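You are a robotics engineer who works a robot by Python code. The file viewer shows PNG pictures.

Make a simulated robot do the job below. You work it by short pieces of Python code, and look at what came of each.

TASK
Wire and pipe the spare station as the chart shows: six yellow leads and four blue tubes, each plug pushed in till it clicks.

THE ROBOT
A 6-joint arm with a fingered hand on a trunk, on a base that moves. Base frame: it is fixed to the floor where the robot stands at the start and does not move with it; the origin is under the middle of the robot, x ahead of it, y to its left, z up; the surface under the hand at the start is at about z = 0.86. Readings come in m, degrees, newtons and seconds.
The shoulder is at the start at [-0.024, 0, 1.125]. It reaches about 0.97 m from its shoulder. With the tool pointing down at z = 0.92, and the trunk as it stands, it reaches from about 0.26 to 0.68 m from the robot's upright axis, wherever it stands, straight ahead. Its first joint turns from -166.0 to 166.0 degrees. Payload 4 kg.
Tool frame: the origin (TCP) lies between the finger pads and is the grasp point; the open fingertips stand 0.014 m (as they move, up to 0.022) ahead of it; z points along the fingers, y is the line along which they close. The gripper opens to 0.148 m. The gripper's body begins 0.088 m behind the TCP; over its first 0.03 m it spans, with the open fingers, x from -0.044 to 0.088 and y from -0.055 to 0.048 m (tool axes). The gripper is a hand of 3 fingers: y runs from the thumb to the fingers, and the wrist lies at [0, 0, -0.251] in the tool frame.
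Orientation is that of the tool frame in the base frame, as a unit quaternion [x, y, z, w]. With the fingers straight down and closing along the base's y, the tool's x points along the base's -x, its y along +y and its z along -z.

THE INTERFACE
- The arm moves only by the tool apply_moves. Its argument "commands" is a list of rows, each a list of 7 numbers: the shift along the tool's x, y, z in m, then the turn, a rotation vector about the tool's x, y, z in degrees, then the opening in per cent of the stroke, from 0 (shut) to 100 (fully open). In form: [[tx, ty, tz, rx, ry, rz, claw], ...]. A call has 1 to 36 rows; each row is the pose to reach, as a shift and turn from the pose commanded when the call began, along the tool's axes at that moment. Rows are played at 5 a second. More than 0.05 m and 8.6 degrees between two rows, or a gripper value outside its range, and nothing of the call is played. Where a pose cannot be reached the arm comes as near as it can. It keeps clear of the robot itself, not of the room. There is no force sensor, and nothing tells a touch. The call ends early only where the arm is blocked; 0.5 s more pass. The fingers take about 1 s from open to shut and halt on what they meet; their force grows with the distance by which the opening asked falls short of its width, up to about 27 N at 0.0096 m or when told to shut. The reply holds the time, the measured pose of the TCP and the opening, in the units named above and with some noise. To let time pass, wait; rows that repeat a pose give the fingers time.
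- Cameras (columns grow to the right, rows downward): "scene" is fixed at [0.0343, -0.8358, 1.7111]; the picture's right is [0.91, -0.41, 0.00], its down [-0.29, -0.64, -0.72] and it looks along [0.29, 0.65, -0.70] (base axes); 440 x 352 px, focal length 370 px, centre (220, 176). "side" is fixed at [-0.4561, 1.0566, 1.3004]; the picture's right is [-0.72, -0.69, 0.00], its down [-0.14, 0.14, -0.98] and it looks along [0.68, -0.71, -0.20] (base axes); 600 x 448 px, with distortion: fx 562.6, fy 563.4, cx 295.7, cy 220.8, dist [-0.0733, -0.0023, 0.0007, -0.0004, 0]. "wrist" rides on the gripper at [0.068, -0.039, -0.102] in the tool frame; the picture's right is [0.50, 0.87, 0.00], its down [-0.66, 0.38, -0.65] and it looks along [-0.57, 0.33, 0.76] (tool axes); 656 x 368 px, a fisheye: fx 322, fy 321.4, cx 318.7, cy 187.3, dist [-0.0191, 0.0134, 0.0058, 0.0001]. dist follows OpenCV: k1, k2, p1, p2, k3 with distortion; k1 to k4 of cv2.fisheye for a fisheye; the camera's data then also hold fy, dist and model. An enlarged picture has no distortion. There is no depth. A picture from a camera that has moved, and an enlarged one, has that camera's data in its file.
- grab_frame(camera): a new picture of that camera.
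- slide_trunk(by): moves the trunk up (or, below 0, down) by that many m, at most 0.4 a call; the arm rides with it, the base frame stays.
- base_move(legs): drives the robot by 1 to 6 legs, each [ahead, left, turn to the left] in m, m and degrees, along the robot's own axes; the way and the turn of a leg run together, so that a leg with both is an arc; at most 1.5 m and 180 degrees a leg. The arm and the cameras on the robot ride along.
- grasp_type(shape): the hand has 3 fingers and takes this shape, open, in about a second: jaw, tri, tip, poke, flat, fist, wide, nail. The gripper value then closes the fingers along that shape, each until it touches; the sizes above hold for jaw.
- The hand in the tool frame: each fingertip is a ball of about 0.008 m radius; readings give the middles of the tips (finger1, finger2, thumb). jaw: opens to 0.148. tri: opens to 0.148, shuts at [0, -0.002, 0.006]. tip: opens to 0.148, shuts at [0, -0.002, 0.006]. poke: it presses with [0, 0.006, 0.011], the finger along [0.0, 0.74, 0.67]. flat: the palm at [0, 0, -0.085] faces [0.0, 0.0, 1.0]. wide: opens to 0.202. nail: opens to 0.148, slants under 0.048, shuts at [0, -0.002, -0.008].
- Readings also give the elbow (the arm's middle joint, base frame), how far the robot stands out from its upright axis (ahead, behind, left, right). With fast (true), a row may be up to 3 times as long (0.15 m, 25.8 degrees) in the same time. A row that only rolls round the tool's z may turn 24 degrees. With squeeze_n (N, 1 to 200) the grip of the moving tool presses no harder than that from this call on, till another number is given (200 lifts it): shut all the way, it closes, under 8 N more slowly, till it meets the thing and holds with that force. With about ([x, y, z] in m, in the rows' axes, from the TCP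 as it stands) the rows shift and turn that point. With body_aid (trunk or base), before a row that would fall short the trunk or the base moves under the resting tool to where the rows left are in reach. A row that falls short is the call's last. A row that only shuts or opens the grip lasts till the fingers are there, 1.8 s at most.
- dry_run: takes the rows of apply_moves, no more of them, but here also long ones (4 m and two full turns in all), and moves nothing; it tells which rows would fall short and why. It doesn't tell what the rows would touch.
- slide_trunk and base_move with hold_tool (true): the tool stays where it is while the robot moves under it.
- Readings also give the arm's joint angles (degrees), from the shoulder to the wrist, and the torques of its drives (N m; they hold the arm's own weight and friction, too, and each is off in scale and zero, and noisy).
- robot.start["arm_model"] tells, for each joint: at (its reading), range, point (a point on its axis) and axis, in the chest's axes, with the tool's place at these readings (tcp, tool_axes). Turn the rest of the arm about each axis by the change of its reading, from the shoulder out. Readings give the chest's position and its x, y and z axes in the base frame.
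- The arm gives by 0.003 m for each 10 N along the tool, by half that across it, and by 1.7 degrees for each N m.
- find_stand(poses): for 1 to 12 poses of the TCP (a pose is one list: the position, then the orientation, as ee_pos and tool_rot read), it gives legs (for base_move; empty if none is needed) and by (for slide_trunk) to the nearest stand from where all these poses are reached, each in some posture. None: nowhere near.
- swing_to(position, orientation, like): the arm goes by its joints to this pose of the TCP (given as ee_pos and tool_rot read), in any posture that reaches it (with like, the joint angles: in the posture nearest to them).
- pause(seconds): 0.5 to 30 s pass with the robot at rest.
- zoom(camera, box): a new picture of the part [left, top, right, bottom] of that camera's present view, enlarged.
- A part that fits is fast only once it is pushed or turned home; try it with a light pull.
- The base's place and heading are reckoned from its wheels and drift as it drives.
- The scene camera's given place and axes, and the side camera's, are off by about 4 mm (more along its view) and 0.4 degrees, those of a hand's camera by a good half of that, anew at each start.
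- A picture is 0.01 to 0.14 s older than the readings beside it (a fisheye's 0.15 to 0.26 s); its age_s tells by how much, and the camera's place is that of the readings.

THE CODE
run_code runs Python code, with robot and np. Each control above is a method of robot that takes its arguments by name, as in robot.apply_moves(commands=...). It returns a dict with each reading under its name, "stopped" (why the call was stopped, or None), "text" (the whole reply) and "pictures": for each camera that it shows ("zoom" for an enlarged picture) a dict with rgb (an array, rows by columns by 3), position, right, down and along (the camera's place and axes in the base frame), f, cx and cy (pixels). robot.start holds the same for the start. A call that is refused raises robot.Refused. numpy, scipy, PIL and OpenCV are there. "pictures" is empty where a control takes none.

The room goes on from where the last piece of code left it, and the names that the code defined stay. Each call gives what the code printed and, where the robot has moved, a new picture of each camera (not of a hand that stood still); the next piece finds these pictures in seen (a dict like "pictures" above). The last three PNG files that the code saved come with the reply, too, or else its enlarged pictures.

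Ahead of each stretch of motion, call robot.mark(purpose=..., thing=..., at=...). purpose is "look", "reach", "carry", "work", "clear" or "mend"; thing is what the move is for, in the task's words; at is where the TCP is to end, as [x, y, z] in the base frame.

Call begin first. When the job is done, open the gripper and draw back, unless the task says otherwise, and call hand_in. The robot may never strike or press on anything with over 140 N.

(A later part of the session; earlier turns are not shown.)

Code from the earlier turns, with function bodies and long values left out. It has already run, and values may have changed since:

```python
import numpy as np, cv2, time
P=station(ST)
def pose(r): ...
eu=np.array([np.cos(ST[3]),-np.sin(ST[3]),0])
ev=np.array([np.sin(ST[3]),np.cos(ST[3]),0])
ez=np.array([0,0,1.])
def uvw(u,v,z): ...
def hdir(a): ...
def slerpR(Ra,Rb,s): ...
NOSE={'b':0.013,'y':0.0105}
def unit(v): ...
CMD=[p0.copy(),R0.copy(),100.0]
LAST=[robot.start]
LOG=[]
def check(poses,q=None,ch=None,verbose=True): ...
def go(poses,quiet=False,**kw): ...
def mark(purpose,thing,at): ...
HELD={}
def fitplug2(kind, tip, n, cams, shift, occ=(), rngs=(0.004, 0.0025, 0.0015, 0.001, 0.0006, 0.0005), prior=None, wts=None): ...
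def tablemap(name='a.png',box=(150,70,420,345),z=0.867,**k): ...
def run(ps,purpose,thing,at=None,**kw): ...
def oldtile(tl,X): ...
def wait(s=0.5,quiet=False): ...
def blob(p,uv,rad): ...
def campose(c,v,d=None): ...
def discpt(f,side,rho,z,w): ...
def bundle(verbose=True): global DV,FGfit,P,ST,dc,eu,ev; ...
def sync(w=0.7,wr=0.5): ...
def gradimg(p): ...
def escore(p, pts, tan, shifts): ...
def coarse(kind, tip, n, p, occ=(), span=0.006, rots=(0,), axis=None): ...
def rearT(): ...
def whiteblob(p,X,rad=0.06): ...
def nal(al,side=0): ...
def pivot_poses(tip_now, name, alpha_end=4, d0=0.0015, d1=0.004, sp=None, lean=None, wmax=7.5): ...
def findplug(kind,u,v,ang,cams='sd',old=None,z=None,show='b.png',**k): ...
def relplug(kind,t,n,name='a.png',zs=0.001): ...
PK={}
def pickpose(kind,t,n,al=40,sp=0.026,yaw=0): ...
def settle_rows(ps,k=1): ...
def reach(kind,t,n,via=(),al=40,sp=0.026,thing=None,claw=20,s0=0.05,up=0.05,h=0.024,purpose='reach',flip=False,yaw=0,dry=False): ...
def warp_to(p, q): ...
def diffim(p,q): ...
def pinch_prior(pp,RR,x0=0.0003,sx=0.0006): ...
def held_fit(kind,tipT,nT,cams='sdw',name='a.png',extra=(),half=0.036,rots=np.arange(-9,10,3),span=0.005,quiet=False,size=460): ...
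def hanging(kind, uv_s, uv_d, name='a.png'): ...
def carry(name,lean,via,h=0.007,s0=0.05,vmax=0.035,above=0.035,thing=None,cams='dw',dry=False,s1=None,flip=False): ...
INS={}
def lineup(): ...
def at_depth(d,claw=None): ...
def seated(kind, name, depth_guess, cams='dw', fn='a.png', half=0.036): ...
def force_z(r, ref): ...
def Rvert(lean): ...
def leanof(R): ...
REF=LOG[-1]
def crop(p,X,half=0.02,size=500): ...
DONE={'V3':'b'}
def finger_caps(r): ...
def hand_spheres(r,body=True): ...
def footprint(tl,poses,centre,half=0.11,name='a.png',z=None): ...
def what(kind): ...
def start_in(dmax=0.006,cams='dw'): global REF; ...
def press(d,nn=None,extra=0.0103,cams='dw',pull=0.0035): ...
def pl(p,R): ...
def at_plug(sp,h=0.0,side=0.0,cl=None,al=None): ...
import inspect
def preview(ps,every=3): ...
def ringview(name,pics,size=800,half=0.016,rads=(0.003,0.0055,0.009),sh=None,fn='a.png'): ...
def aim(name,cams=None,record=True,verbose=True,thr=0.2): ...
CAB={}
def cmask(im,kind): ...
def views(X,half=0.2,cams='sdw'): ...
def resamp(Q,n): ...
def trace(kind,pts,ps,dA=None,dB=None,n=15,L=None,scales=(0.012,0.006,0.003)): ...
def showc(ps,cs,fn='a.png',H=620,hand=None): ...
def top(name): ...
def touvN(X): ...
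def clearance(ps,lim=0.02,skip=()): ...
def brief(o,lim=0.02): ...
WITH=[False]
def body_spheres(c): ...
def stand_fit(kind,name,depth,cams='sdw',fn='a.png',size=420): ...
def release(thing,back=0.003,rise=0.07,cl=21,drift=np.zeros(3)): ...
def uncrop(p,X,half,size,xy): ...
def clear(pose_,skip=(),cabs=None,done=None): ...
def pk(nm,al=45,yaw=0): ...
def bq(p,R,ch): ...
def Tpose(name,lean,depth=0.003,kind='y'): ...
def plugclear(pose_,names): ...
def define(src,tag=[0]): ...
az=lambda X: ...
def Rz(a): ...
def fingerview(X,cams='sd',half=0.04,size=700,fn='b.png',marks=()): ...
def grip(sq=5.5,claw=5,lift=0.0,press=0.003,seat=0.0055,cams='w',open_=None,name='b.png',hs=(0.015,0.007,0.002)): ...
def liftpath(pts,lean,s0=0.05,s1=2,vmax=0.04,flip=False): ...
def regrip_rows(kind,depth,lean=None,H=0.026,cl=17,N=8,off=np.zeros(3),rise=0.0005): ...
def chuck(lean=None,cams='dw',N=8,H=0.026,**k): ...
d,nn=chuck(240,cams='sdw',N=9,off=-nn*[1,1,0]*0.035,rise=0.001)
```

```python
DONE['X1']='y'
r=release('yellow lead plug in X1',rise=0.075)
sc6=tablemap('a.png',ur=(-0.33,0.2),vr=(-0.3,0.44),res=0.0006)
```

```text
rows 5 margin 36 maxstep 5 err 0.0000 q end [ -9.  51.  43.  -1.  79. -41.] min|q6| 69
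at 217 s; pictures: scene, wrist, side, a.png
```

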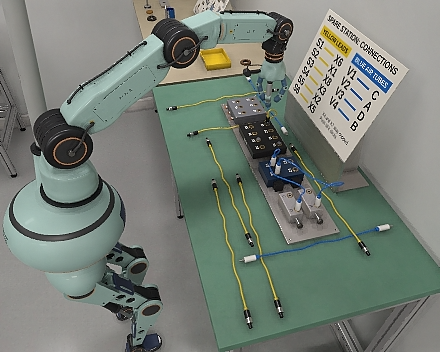

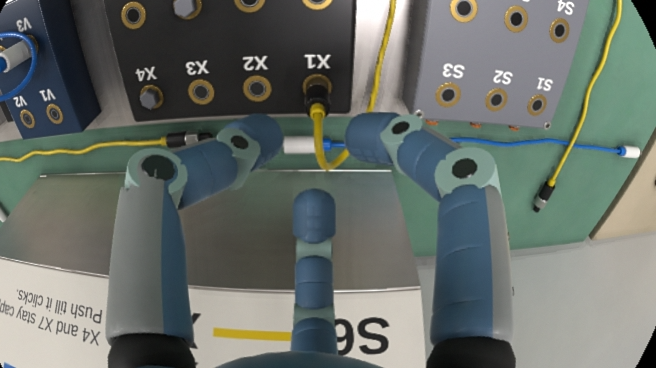

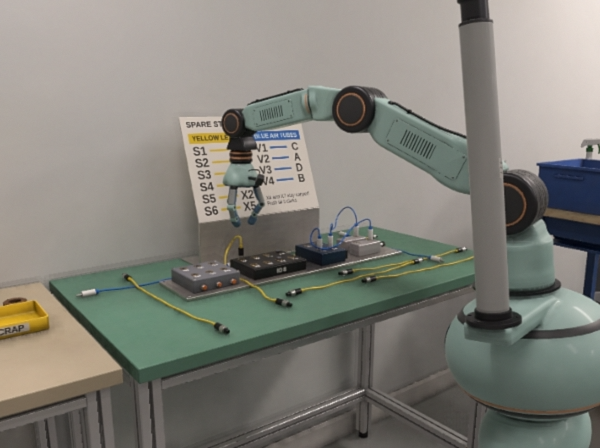

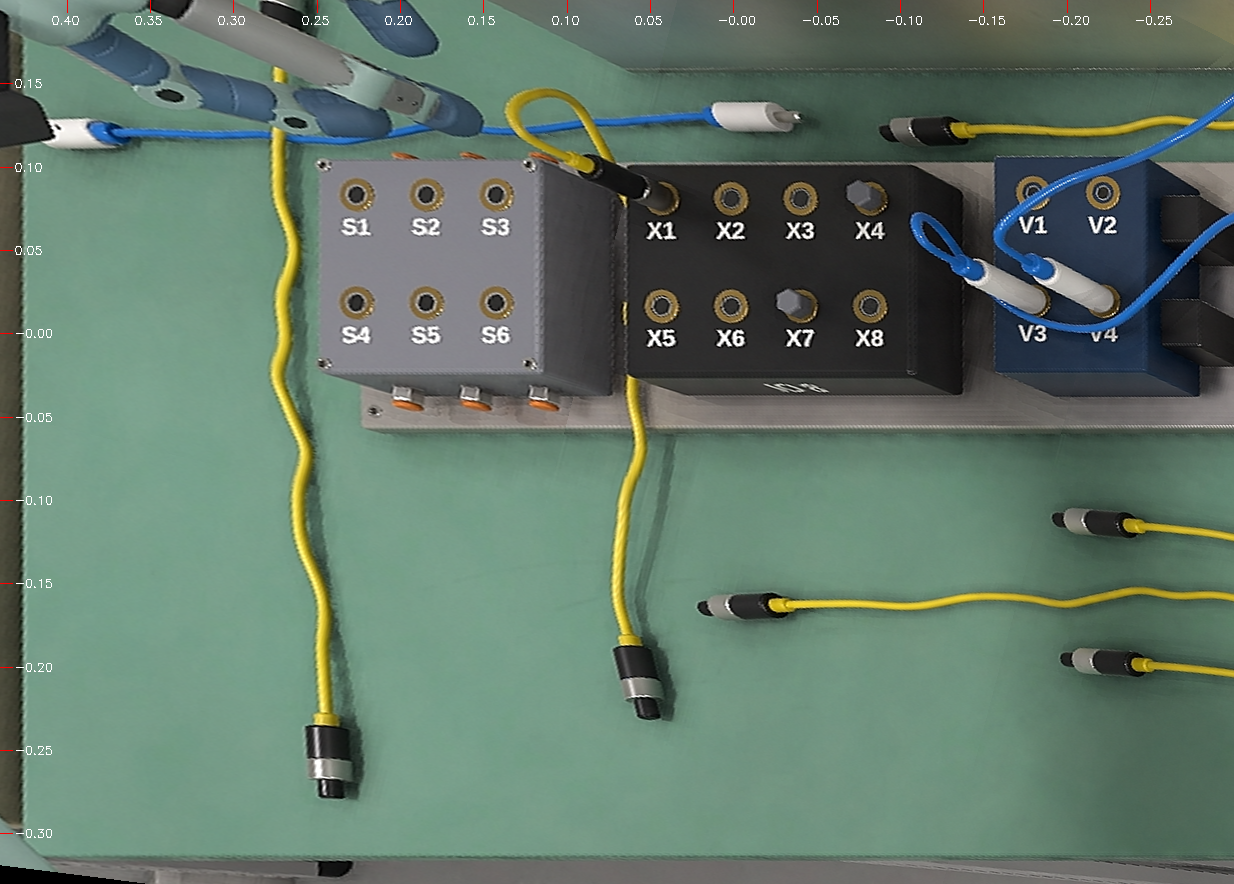

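```python
t,n,_=findplug('y',-0.231,0.05,192,cams='sd',show=None)
vs=views(uvw(-0.04,0.04,0.89),0.22)
CAB['X1']=trace('y',[top('X1'),uvw(0.075,0.003,0.968),uvw(0.1,0.01,0.95),uvw(0.09,0.03,0.9),uvw(0.0,0.042,0.885),uvw(-0.1,0.052,0.878),t-n*0.05],vs,ez,-n); showc(vs,[CAB['X1']],'b.png')
via=[uvw(-0.1,0.03,1.03)]
ps=reach('y',t,n,via=via,al=44,sp=0.0255,claw=19,up=0,dry=True); _=clearance(ps)
print(brief(clear(pickpose('y',t,n,44,0.0255)[:2]+(19,))))
footprint(sc6,[pickpose('y',t,n,44,0.0255)[:2]+(19,)],t-n*0.04)
```

```text
tip uv [-0.2303  0.0493  0.8677] ang -165.0 pitch 0.6 [(194, 197, 0.02), (188, 191, 0.09)] score 4.8
q [-20.  57.  62.   8.  98.  13.]
rows 12 margin 12 maxstep 7 err 0.0000 q end [-20.  57.  62.   8.  98.  13.] min|q6| 78
clear mm(row): 
table -1 cX1 13
at 217 s; pictures: b.png, a.png
```

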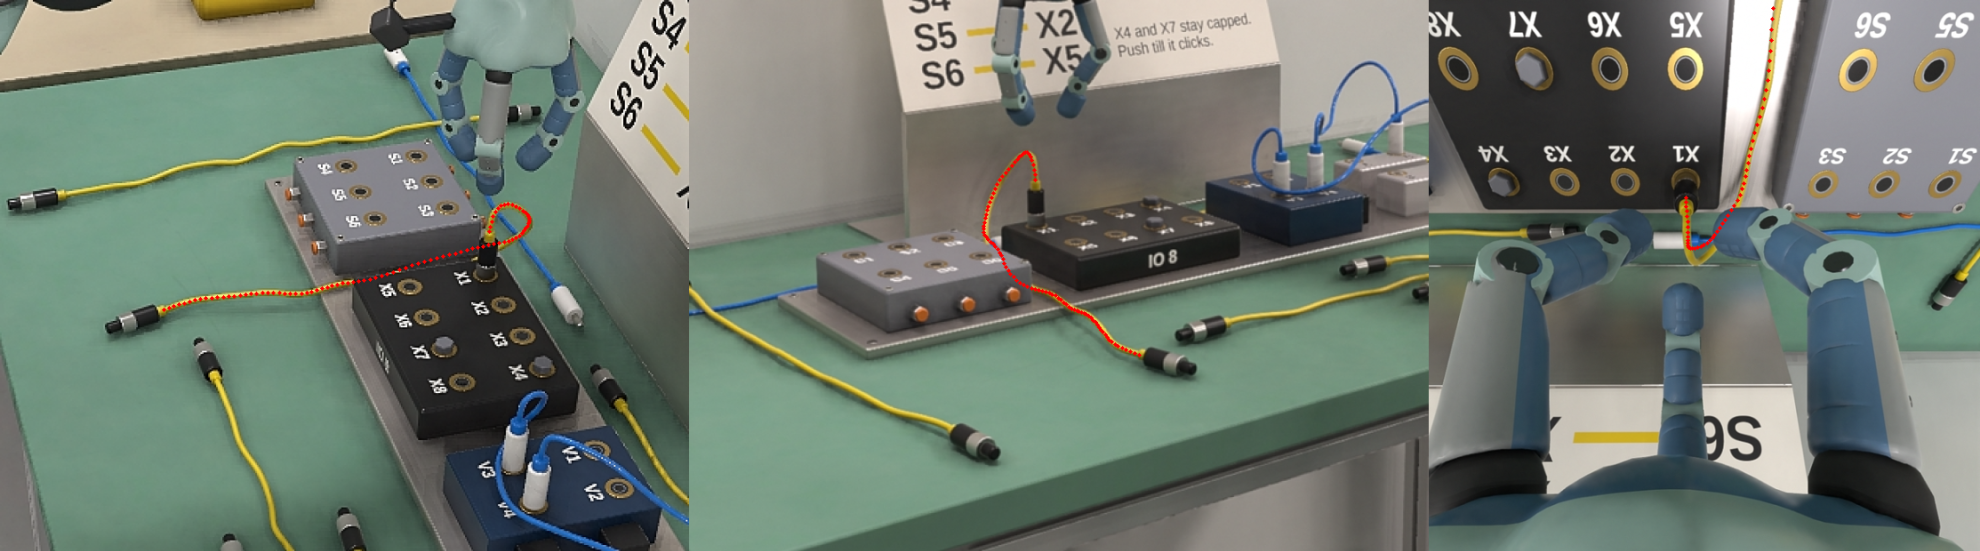

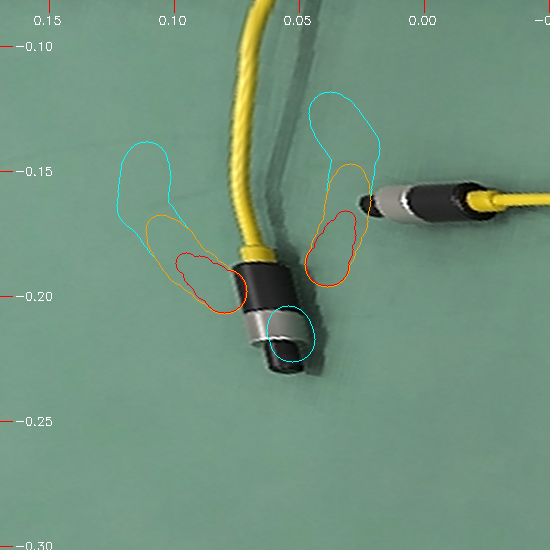

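```python
r=reach('y',t,n,via=via,al=44,sp=0.0255,claw=18,up=0)
```

```text
q [-20.  57.  62.   8.  98.  13.]
rows 12 margin 12 maxstep 7 err 0.0000 q end [-20.  57.  62.   8.  98.  13.] min|q6| 78
t 219.4 stop None uvz [-0.1927  0.0592  0.9051] err(world mm) [ 0.6 -0.1  0.8] rot [0.09 0.27 0.06] gap 0.0255
  tips [[17.9, 11.3, 6.2], [-18.2, 9.5, 5.6], [0.3, -21.0, 5.9]] q [-20.1, 57.2, 0.0, 62.1, 8.6, 98.5, 13.1] tq [-1.29, -24.03, -0.13, -5.61, 0.07, 0.76, 0.02]
hand camera: shift uvz [ 0.6 -1.3 -0.8] ang -166.0 [(119, 129, 0.06)] score 4.2
at 220 s; pictures: scene, wrist, side, a.png
```

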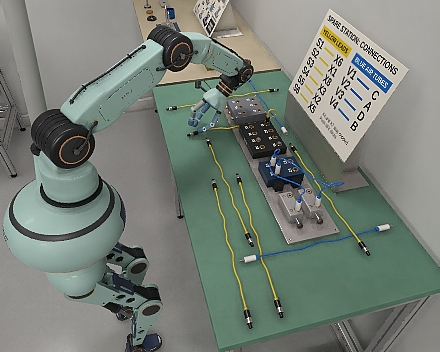

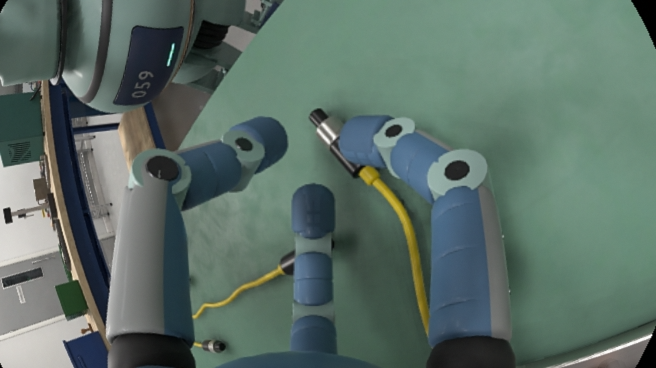

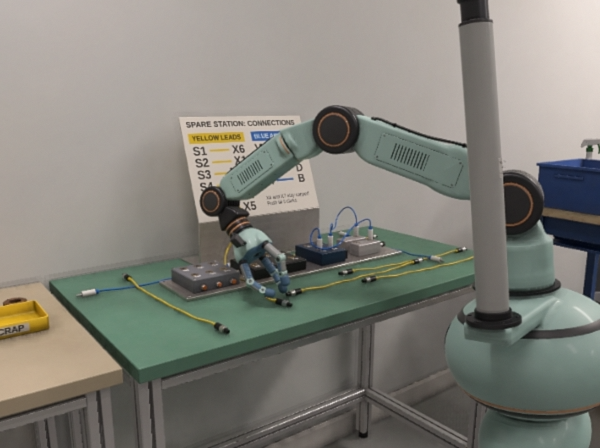

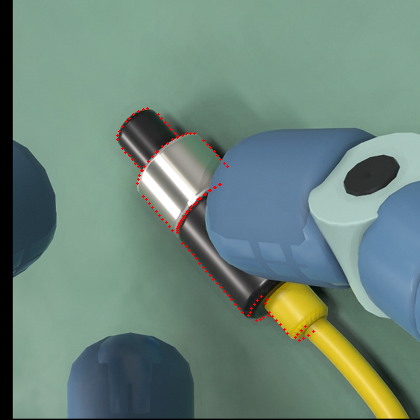

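```python
PK['t2']=PK['t']+(PK['t2']-PK['t'])*0.65
tT,nT=grip(lift=0.02,cams='sdw',seat=0.0065)
WITH[0]=True; CAB.pop('X1',None)
via=[uvw(-0.17,0.07,1.0),uvw(-0.06,0.10,1.17),uvw(0.07,0.135,1.2),uvw(0.085,0.14,1.07)]
for lean in (240,250):
    ps=carry('S2',lean,via,s0=0.04,s1=3,dry=True); b_=clearance(ps)
```

```text
rows 7 margin 19 maxstep 2 err 0.0000 q end [-20.  60.  63.   9.  95.  13.] min|q6| 95
t 221.7 stop None uvz [-0.1966  0.0573  0.8744] err(world mm) [0.2 0.  1.1] rot [0.09 0.2  0.04] gap 0.0152
  tips [[13.4, 4.3, 5.1], [-13.3, 4.3, 5.4], [-0.3, -11.6, 3.7]] q [-19.7, 59.4, 0.0, 63.0, 8.9, 95.3, 12.9] tq [-1.56, -22.49, 0.56, -4.98, 0.15, 0.3, 0.03]
table force [ 0.7 -0.1  3.6]
t 223.0 stop None uvz [-0.1985  0.0583  0.9009] err(world mm) [-1.5  1.3  1.1] rot [0.16 0.2  0.19] gap 0.015
  tips [[13.4, 5.0, 4.3], [-12.4, 4.9, 5.3], [-0.3, -11.4, 4.0]] q [-20.0, 56.7, 0.0, 64.1, 9.0, 96.9, 13.4] tq [-2.32, -24.2, -0.27, -5.79, 0.23, 0.91, 0.03]
tip [  0.3 -17.5  31.8] alpha 42.6 side 0.1 tilt 88.6 sp 26.3 off [ 0.2 -1.  -0.9] [(140, 140, 0.01), (144, 149, 0.09), (104, 120, 0.05)] score [3.8, 4.4, 3.7] shifts [[-0.8, 0.7, -0.0], [-0.1, -0.6, -0.4], [-0.0, -0.0, 0.0]]
q [-10.  43.  82.  64.  28. -95.]
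rows 25 margin 17 maxstep 8 err 0.0000 q end [-10.  43.  82.  64.  28. -95.] min|q6| 28
clear mm(row): S 6(24)
q [ -8.  46.  76.  58.  38. -97.]
rows 25 margin 17 maxstep 6 err 0.0000 q end [ -8.  46.  76.  58.  38. -97.] min|q6| 38
clear mm(row): S 6(24)
at 223 s; pictures: scene, wrist, side, b.png
```

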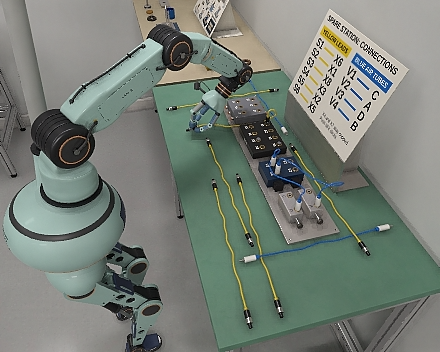

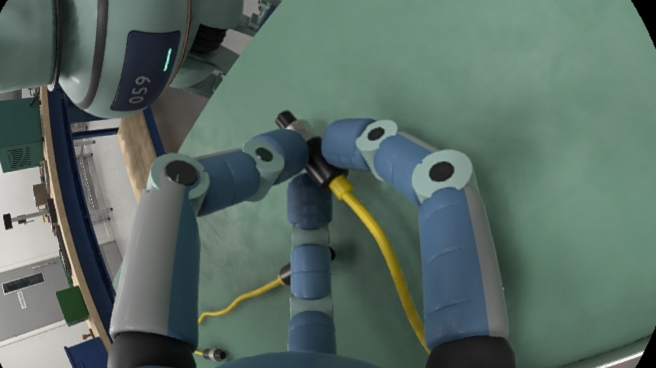

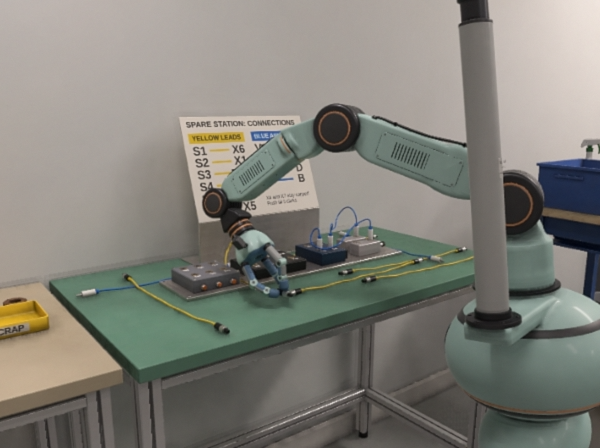

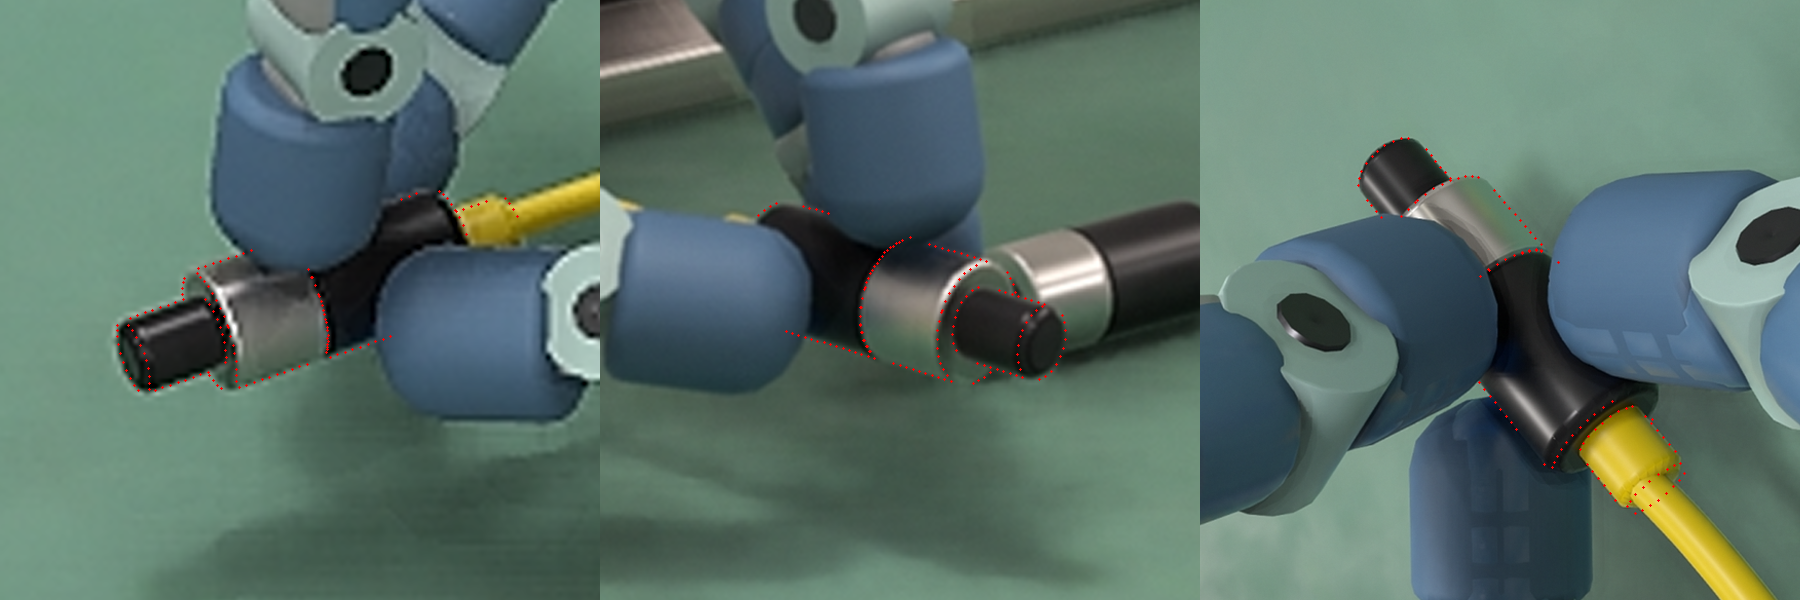

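```python
r=carry('S2',248,via,s0=0.04,s1=3,cams='dw')
```

```text
q [ -8.  45.  77.  59.  36. -96.]
rows 25 margin 17 maxstep 6 err 0.0000 q end [ -8.  45.  77.  59.  36. -96.] min|q6| 36
t 228.4 stop None uvz [0.0585 0.1233 0.947 ] err(world mm) [-0.3  1.4  0.2] rot [ 0.11  0.11 -0.21] gap 0.0118
  tips [[13.1, 5.1, 6.2], [-13.0, 3.7, 5.8], [-0.1, -10.0, 4.0]] q [-8.0, 45.0, 0.0, 77.2, 59.7, 36.3, -96.5] tq [0.04, -23.37, -0.12, -7.05, 0.41, 0.07, 0.17]
tip [  0.3 -17.   32.5] alpha 40.4 side -0.3 tilt 2.2 sp 26.4 off [ 0.5 -1.4 -1.2] [(93, 102, 0.09), (114, 127, 0.09)] score [3.8, 4.3] shifts [[-0.0, 0.1, -0.5], [-0.0, 0.0, 0.0]]
[('d', 0.85, [0.0, -0.0, 0.0], [0.3, 1.6, 6.6]), ('w', 0.89, [0.4, -0.2, 0.4], [-0.1, 1.7, 6.7])]
tip - socket (u,v,z mm) [-0.26  1.75  6.66] sd [0.2  0.12 0.14]
at 229 s; pictures: scene, wrist, side, a.png
```

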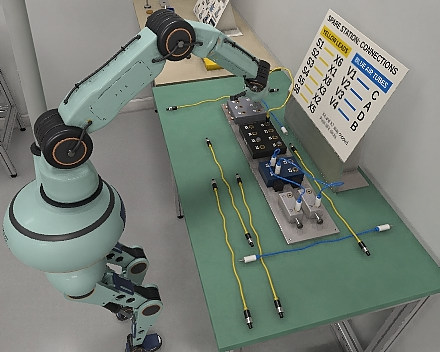

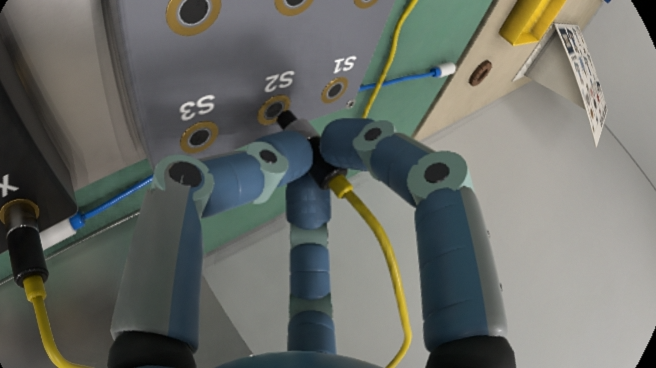

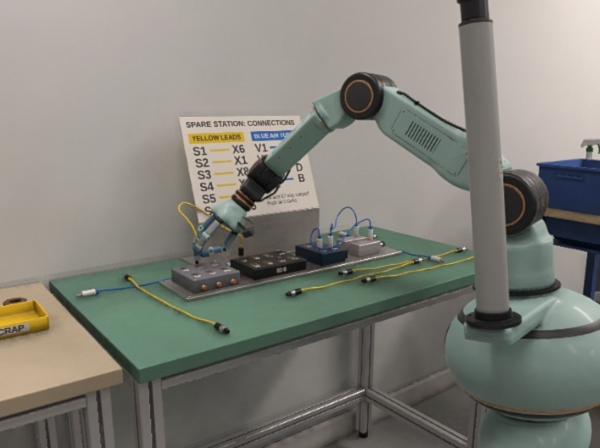

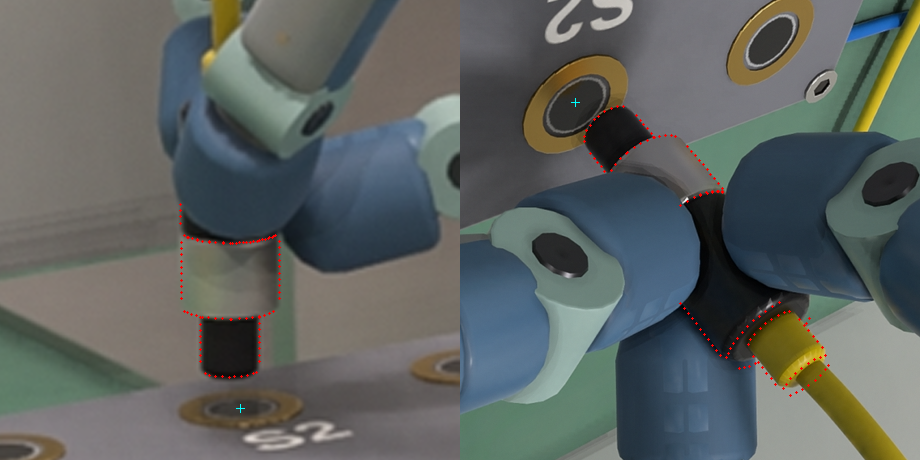

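```python
HELD['tip'],HELD['n']=tT,nT
held_fit('y',tT,nT,cams='dw',extra=[P['S2']],rots=(0,1.5),size=700); HELD['e']=aim('S2')
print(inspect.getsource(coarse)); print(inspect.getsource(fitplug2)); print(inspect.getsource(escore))
```

```text
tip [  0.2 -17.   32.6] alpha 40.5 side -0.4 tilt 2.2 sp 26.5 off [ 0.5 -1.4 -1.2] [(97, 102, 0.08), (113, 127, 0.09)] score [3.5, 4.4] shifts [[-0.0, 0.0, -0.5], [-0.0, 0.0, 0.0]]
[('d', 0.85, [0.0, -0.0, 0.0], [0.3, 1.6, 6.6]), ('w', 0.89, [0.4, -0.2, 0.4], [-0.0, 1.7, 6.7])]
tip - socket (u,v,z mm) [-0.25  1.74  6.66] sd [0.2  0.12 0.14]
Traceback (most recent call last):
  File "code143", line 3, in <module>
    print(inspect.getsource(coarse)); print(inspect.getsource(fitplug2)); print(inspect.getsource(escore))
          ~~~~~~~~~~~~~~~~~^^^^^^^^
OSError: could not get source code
at 229 s; pictures: a.png
```

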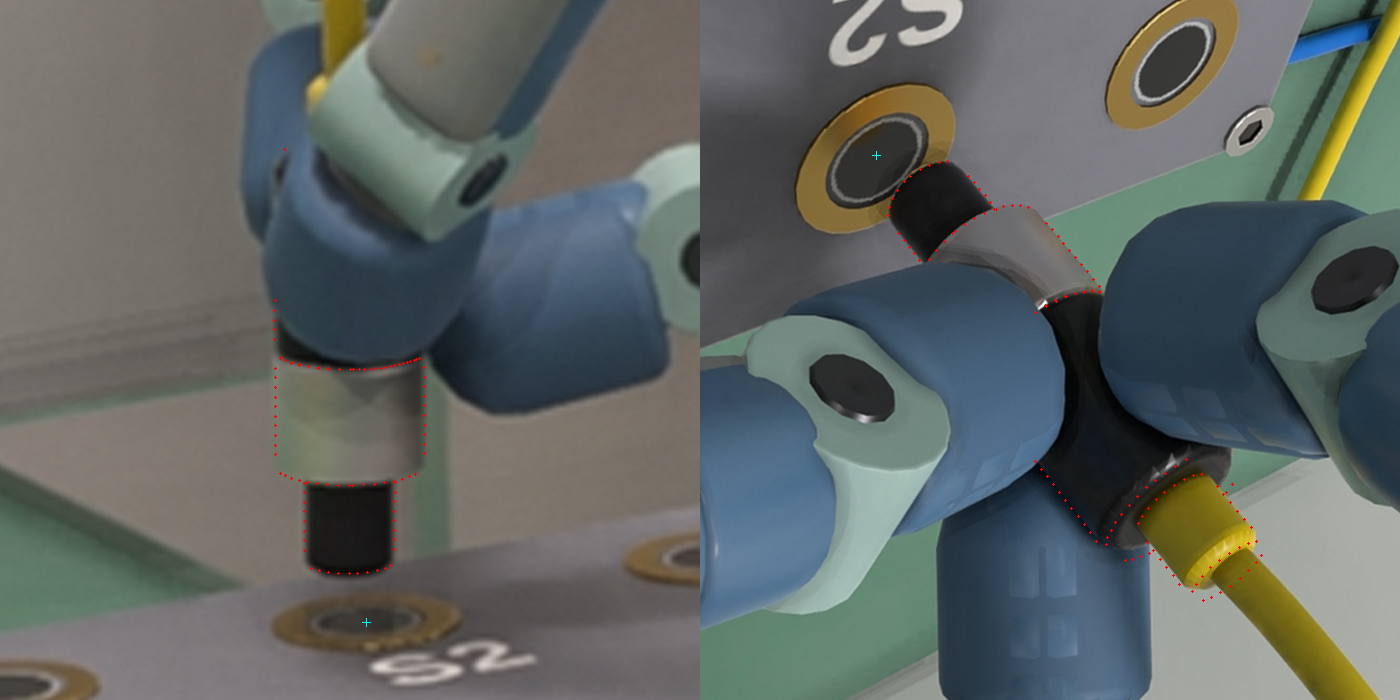

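```python
def begin_in(dmax=None,k=0.5,cams='dw'):
    kind=HELD['kind']; HELD['nw']=unit(HELD['nw']*k-ez*(1-k)); HELD['e']=HELD['e']-hdir(leanof(CMD[1]))*0.0002
    e=start_in(dmax=dmax or (0.005 if kind=='y' else 0.006),cams=cams); WITH[0]=False; return e
e=begin_in()
```

```text
rows 7 margin 71 maxstep 2 err 0.0000 q end [ -8.  46.  76.  58.  36. -95.] min|q6| 36
t 230.8 stop None uvz [0.0585 0.1195 0.9379] err(world mm) [-1.2 -1.2  2.4] rot [-0.05 -0.4  -0.05] gap 0.0117
  tips [[13.1, 5.1, 6.2], [-12.9, 5.4, 5.6], [0.0, -9.6, 4.6]] q [-8.0, 45.9, 0.0, 76.7, 58.5, 35.9, -95.8] tq [-0.68, -22.21, -0.33, -5.24, 0.2, 0.05, 0.02]
force [ 0.  -0.   3.1]
tip [ -0.4 -14.1  34.7] alpha 38.1 side -0.3 tilt 3.5 sp 26.2 off [-0.2  0.2  0.2] [(128, 135, 0.05), (107, 116, 0.12)] score [3.5, 3.9] shifts [[-0.9, -1.8, 1.5], [0.0, -0.0, 0.0]]
[('d', 0.73, [-0.0, 0.1, -0.2], [1.4, -0.4, -1.7]), ('w', 0.67, [-0.7, 0.1, -0.9], [3.0, 1.3, -2.5])]
tip - socket (u,v,z mm) [ 0.79  0.38 -1.27] sd [0.2  0.12 0.14]
at 231 s; pictures: scene, wrist, side, a.png
```

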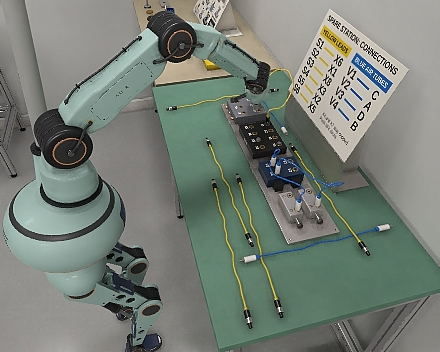

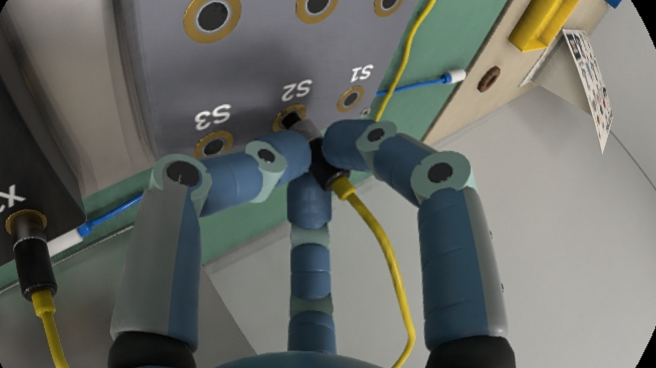

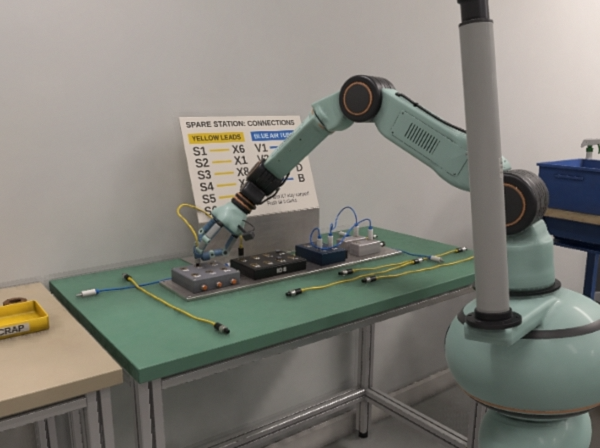

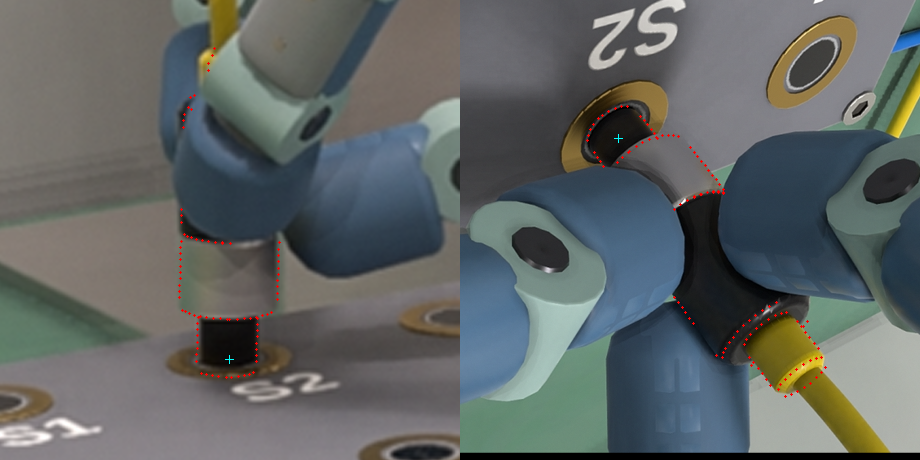

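```python
d,nn=stand_fit('y','S2',0.0016,cams='dw',size=700)
```

```text
depth 1.78 top leans (u,v deg) [ 0.2 -1.6] [(104, 107, 0.1), (119, 125, 0.12)] [[-0.0, -0.0, 0.0], [1.1, 0.6, -1.7]]
at 231 s; pictures: a.png
```

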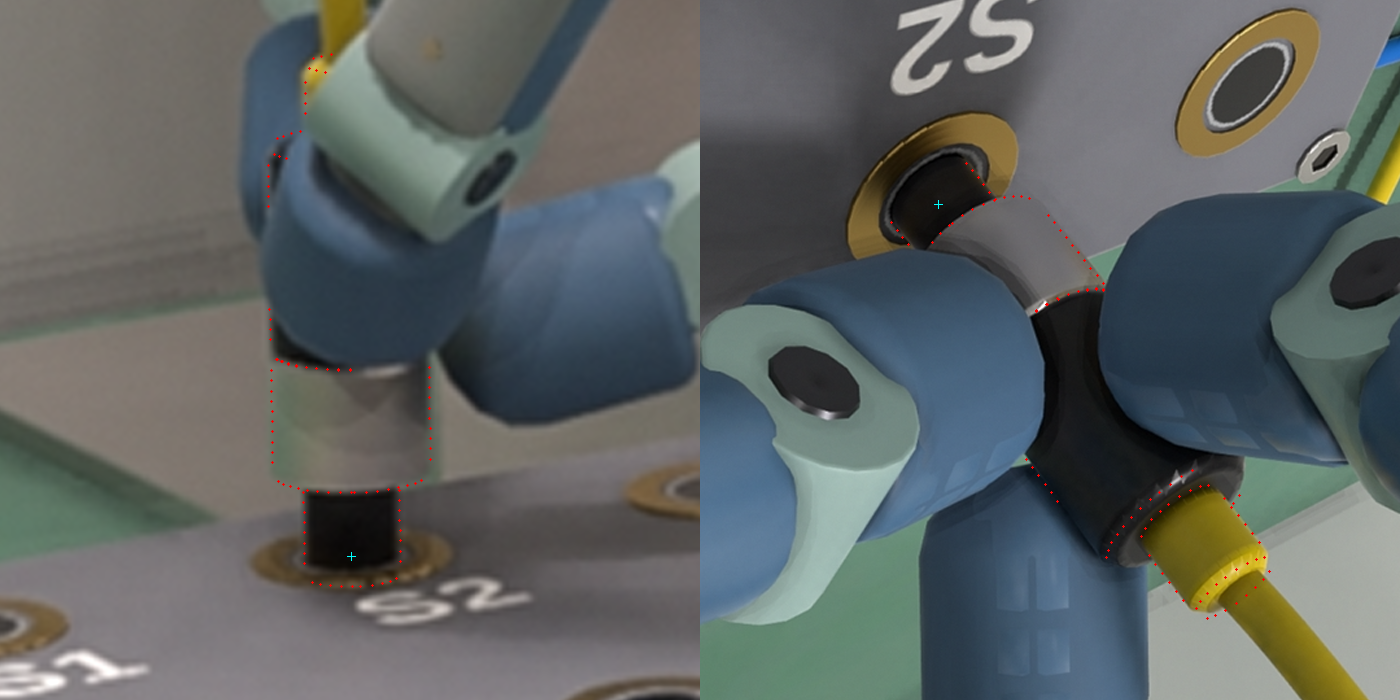

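```python
def nudge(dv):
    mark('work',what(HELD['kind'])+' into '+HELD['name'],CMD[0]+dv); r=go([(CMD[0]+dv,CMD[1],CMD[2])]*2,quiet=True); INS['S0']=INS['S0']+dv*[1,1,0]; print('force',force_z(r,REF))
    return stand_fit(HELD['kind'],HELD['name'],0.0023,cams='dw',size=600)
d,nn=nudge(ev*0.0014+eu*0.0003-ez*0.0012)
```

```text
force [-1.  -0.6  3.8]
depth 2.62 top leans (u,v deg) [2.4 0.8] [(115, 120, 0.1), (107, 114, 0.1)] [[0.0, -0.0, 0.0], [0.5, 1.0, -1.9]]
at 231 s; pictures: scene, wrist, side, a.png
```

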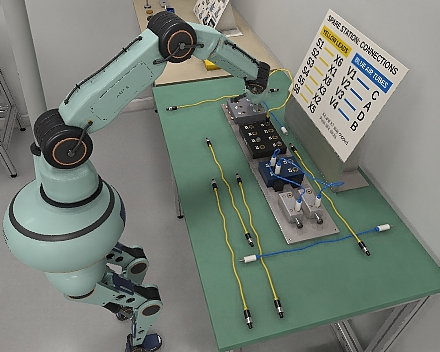

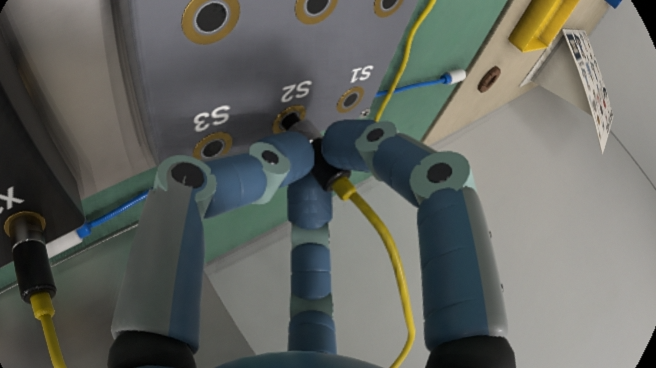

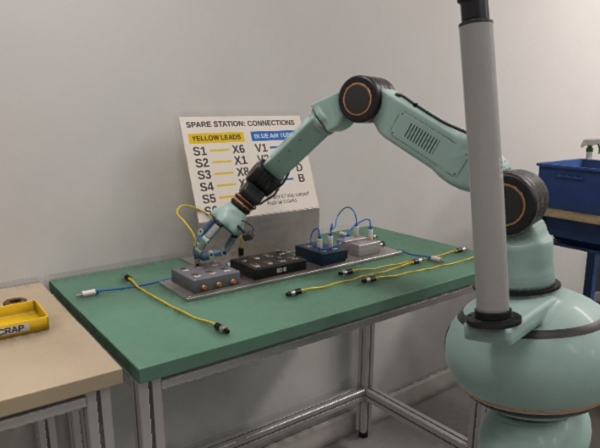

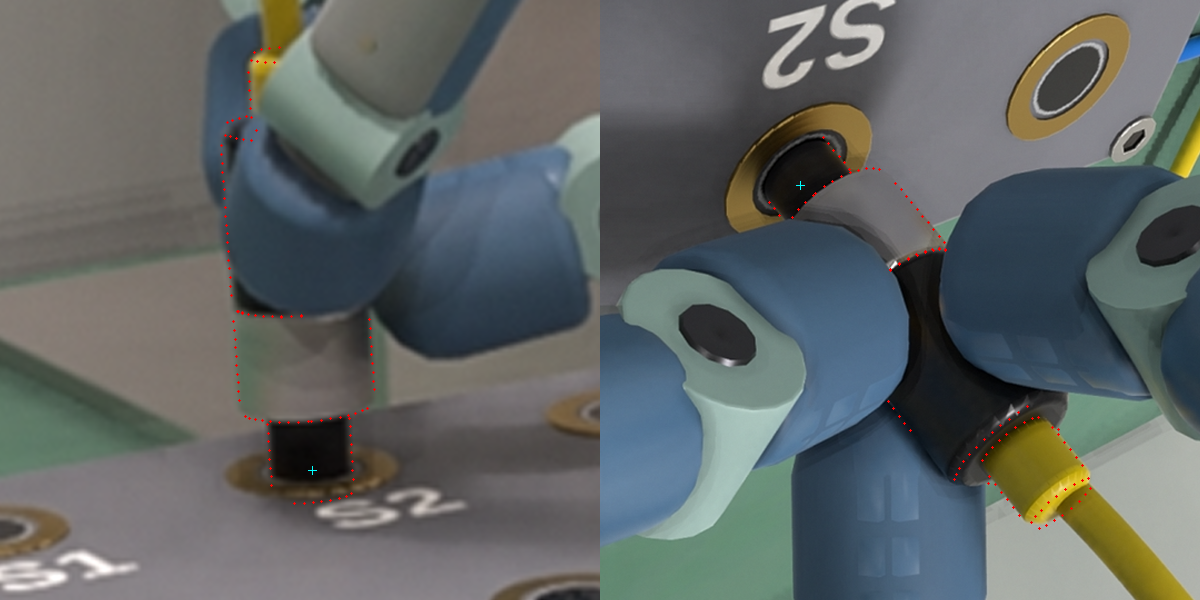

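```python
def stored(): return float(np.clip((pose(LAST[0])[0][2]-CMD[0][2])*0.55,0.0003,0.002))
print(stored())
d,nn=chuck(240,cams='sdw',N=8,off=-nn*[1,1,0]*0.02,rise=stored())
```

```text
0.0016714286487856834
g0 [-0.1  7.6  5. ] h0 25.0
rows 9 margin -5 maxstep 38 err 0.0162 q end [-19.  79.  -3.  -2.  97. -32.] min|q6| 36
NOT RUN would fall short: row 9 (row 9: the arm is stretched; short by 0.002 m and 4.0 degrees; no clear posture reaches the last pose from here; it does with the base 0.1 m ahead and 0.0 to the left; it does with the tool turned by [23.0, -19.0, 0.0] degrees about the base axes; with body_aid the robot looks for a place from which the rows are in reach)
Traceback (most recent call last):
  File "code147", line 3, in <module>
    d,nn=chuck(240,cams='sdw',N=8,off=-nn*[1,1,0]*0.02,rise=stored())
    ^^^^
TypeError: cannot unpack non-iterable NoneType object
at 231 s; pictures: scene, wrist, side
```

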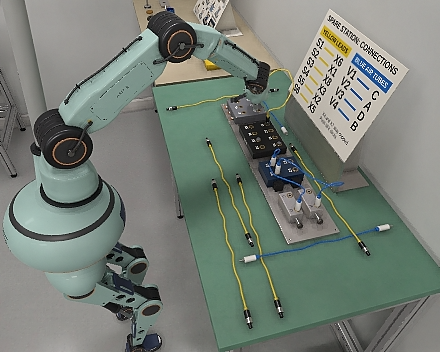

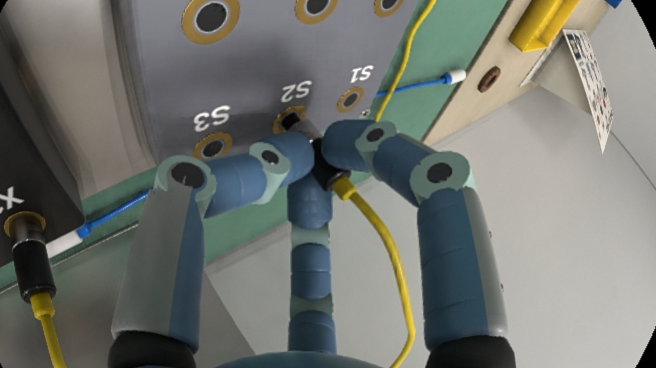

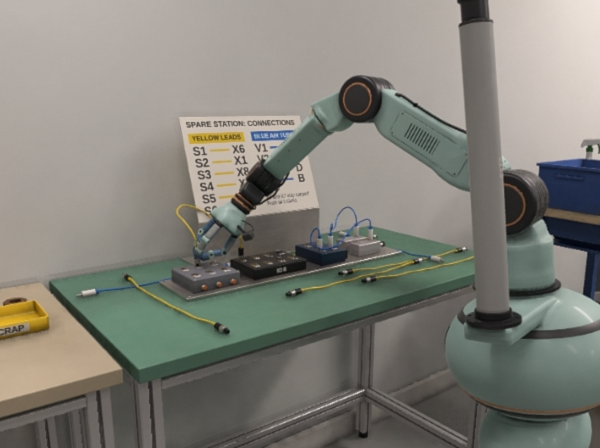

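```python
define(inspect.getsource(regrip_rows).replace("rise=0.0005):","rise=0.0005,tilt=(0,0)):").replace("RE=Rvert(lean);","RE=Rot.from_rotvec(np.cross(ez,hdir(tilt[1]))*np.radians(tilt[0])).as_matrix()@Rvert(lean);"))
for tl in (5,6,7,8,10):
    ps=regrip_rows('y',0.0023,240,tilt=(tl,212)); check(ps)
```

```text
g0 [0.6 6.8 5. ] h0 23.3
rows 9 margin 25 maxstep 12 err 0.0000 q end [-19.  65.  27.  -2.  77. -32.] min|q6| 36
g0 [0.6 6.8 5. ] h0 23.3
rows 9 margin 29 maxstep 12 err 0.0000 q end [-19.  62.  31.  -2.  73. -32.] min|q6| 36
g0 [0.6 6.8 5. ] h0 23.3
rows 9 margin 33 maxstep 12 err 0.0000 q end [-19.  60.  35.  -2.  70. -32.] min|q6| 36
g0 [0.6 6.8 5. ] h0 23.3
rows 9 margin 37 maxstep 12 err 0.0000 q end [-19.  59.  39.  -2.  67. -32.] min|q6| 36
g0 [0.6 6.8 5. ] h0 23.3
rows 9 margin 42 maxstep 12 err 0.0000 q end [-19.  56.  44.  -2.  62. -32.] min|q6| 36
at 231 s; pictures: none, as the robot has not moved
```

```python
d,nn=chuck(240,cams='sdw',N=8,off=-nn*[1,1,0]*0.03,rise=stored(),tilt=(7,212))
```

```text
g0 [-0.5  7.9  5. ] h0 25.2
rows 9 margin 33 maxstep 12 err 0.0000 q end [-19.  60.  35.  -2.  70. -32.] min|q6| 36
t 233.6 stop None uvz [0.0616 0.1287 0.9427] err(world mm) [ 0.1 -0.9 -0.5] rot [ 0.16 -0.17 -0.03] gap 0.0269
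  tips [[18.1, 10.1, 5.8], [-18.0, 10.1, 6.1], [-0.9, -19.7, 5.2]] q [-18.9, 59.5, 0.0, 37.1, -2.0, 69.0, -31.7] tq [-1.78, -25.32, 0.28, -6.91, -0.09, -0.09, 0.11]
t 235.3 stop None uvz [0.0609 0.1299 0.9426] err(world mm) [-0.4  0.4 -0.6] rot [ 0.16 -0.17 -0.03] gap 0.0117
  tips [[11.9, 4.7, 4.9], [-12.4, 5.1, 4.9], [0.5, -9.0, 4.3]] q [-18.9, 59.5, 0.0, 37.3, -1.9, 68.8, -31.8] tq [-0.94, -26.79, -0.14, -7.68, -0.11, -0.08, 0.08]
depth 1.84 top leans (u,v deg) [0.8 4.4] [(77, 79, 0.01), (120, 123, 0.08), (91, 105, 0.09)] [[-0.0, 0.0, -0.0], [0.0, 0.0, 0.0], [0.2, 0.1, 0.8]]
at 235 s; pictures: scene, wrist, side, a.png
```

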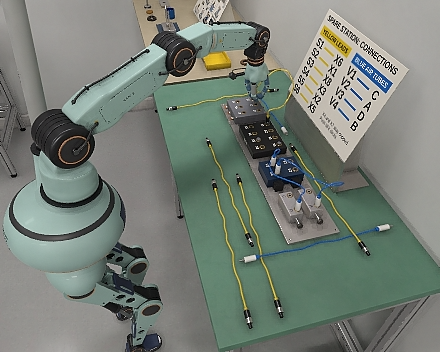

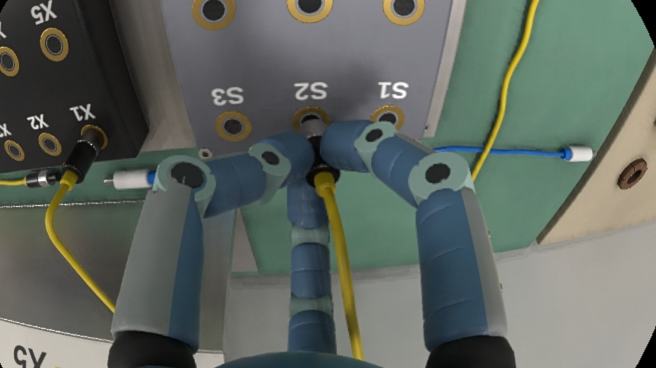

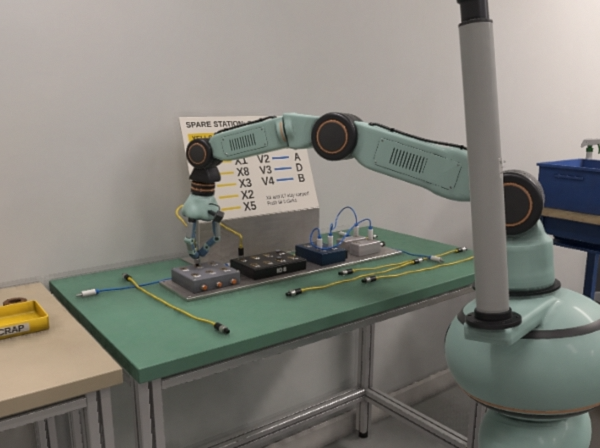

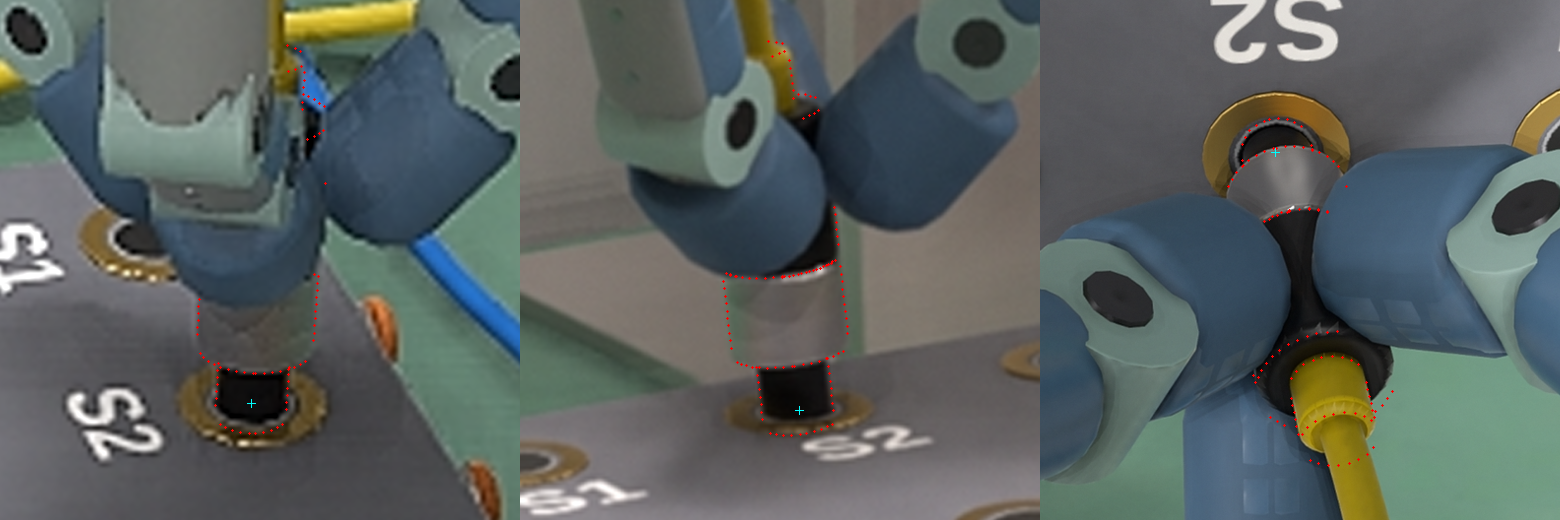

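```python
define(inspect.getsource(regrip_rows).replace("s2*0.004*(al/0.7)**2","s2*(0.0013+0.003*(al/0.7)**2)"))
define(inspect.getsource(press).replace("-0.0015,0.0015","-0.002,0.002"))
res_=press(d,nn,cams='sdw',extra=0.011)
```

```text
t 236.8 stop None uvz [0.0599 0.1282 0.9339] err(world mm) [-1.2  0.4  9.9] rot [ 0.48 -0.65  0.09] gap 0.0125
  tips [[11.9, 4.7, 4.9], [-12.4, 5.1, 4.9], [0.0, -8.0, 2.1]] q [-18.7, 59.6, 0.0, 39.0, -1.8, 66.6, -31.9] tq [0.36, -16.03, -0.27, -2.56, -0.34, 0.1, 0.02]
push force [-1.5  1.2 12.8] hand moved 8.7
depth 10.81 top leans (u,v deg) [0.  3.1] [(52, 53, 0.01), (72, 74, 0.09), (87, 96, 0.1)] [[-0.0, 0.0, 0.0], [0.0, 0.0, -0.0], [-1.1, 0.4, -2.3]]
t 238.0 stop None uvz [0.0621 0.1273 0.9353] err(world mm) [ 0.8 -0.8 -2.9] rot [-0.09  0.16  0.11] gap 0.0121
  tips [[11.9, 4.7, 4.9], [-12.4, 5.1, 4.9], [0.0, -8.0, 2.1]] q [-18.8, 60.2, 0.0, 37.1, -2.0, 68.7, -31.8] tq [-0.58, -33.79, -0.34, -11.18, -0.37, -0.82, 0.13]
pull force [ -2.    1.1 -10.6]
depth 10.60 top leans (u,v deg) [4.5 1.7] [(76, 91, 0.03), (90, 93, 0.02), (70, 97, 0.09)] [[-0.0, -0.0, -0.0], [0.0, 0.0, 0.0], [1.5, 0.7, 0.6]]
at 238 s; pictures: scene, wrist, side, a.png
```

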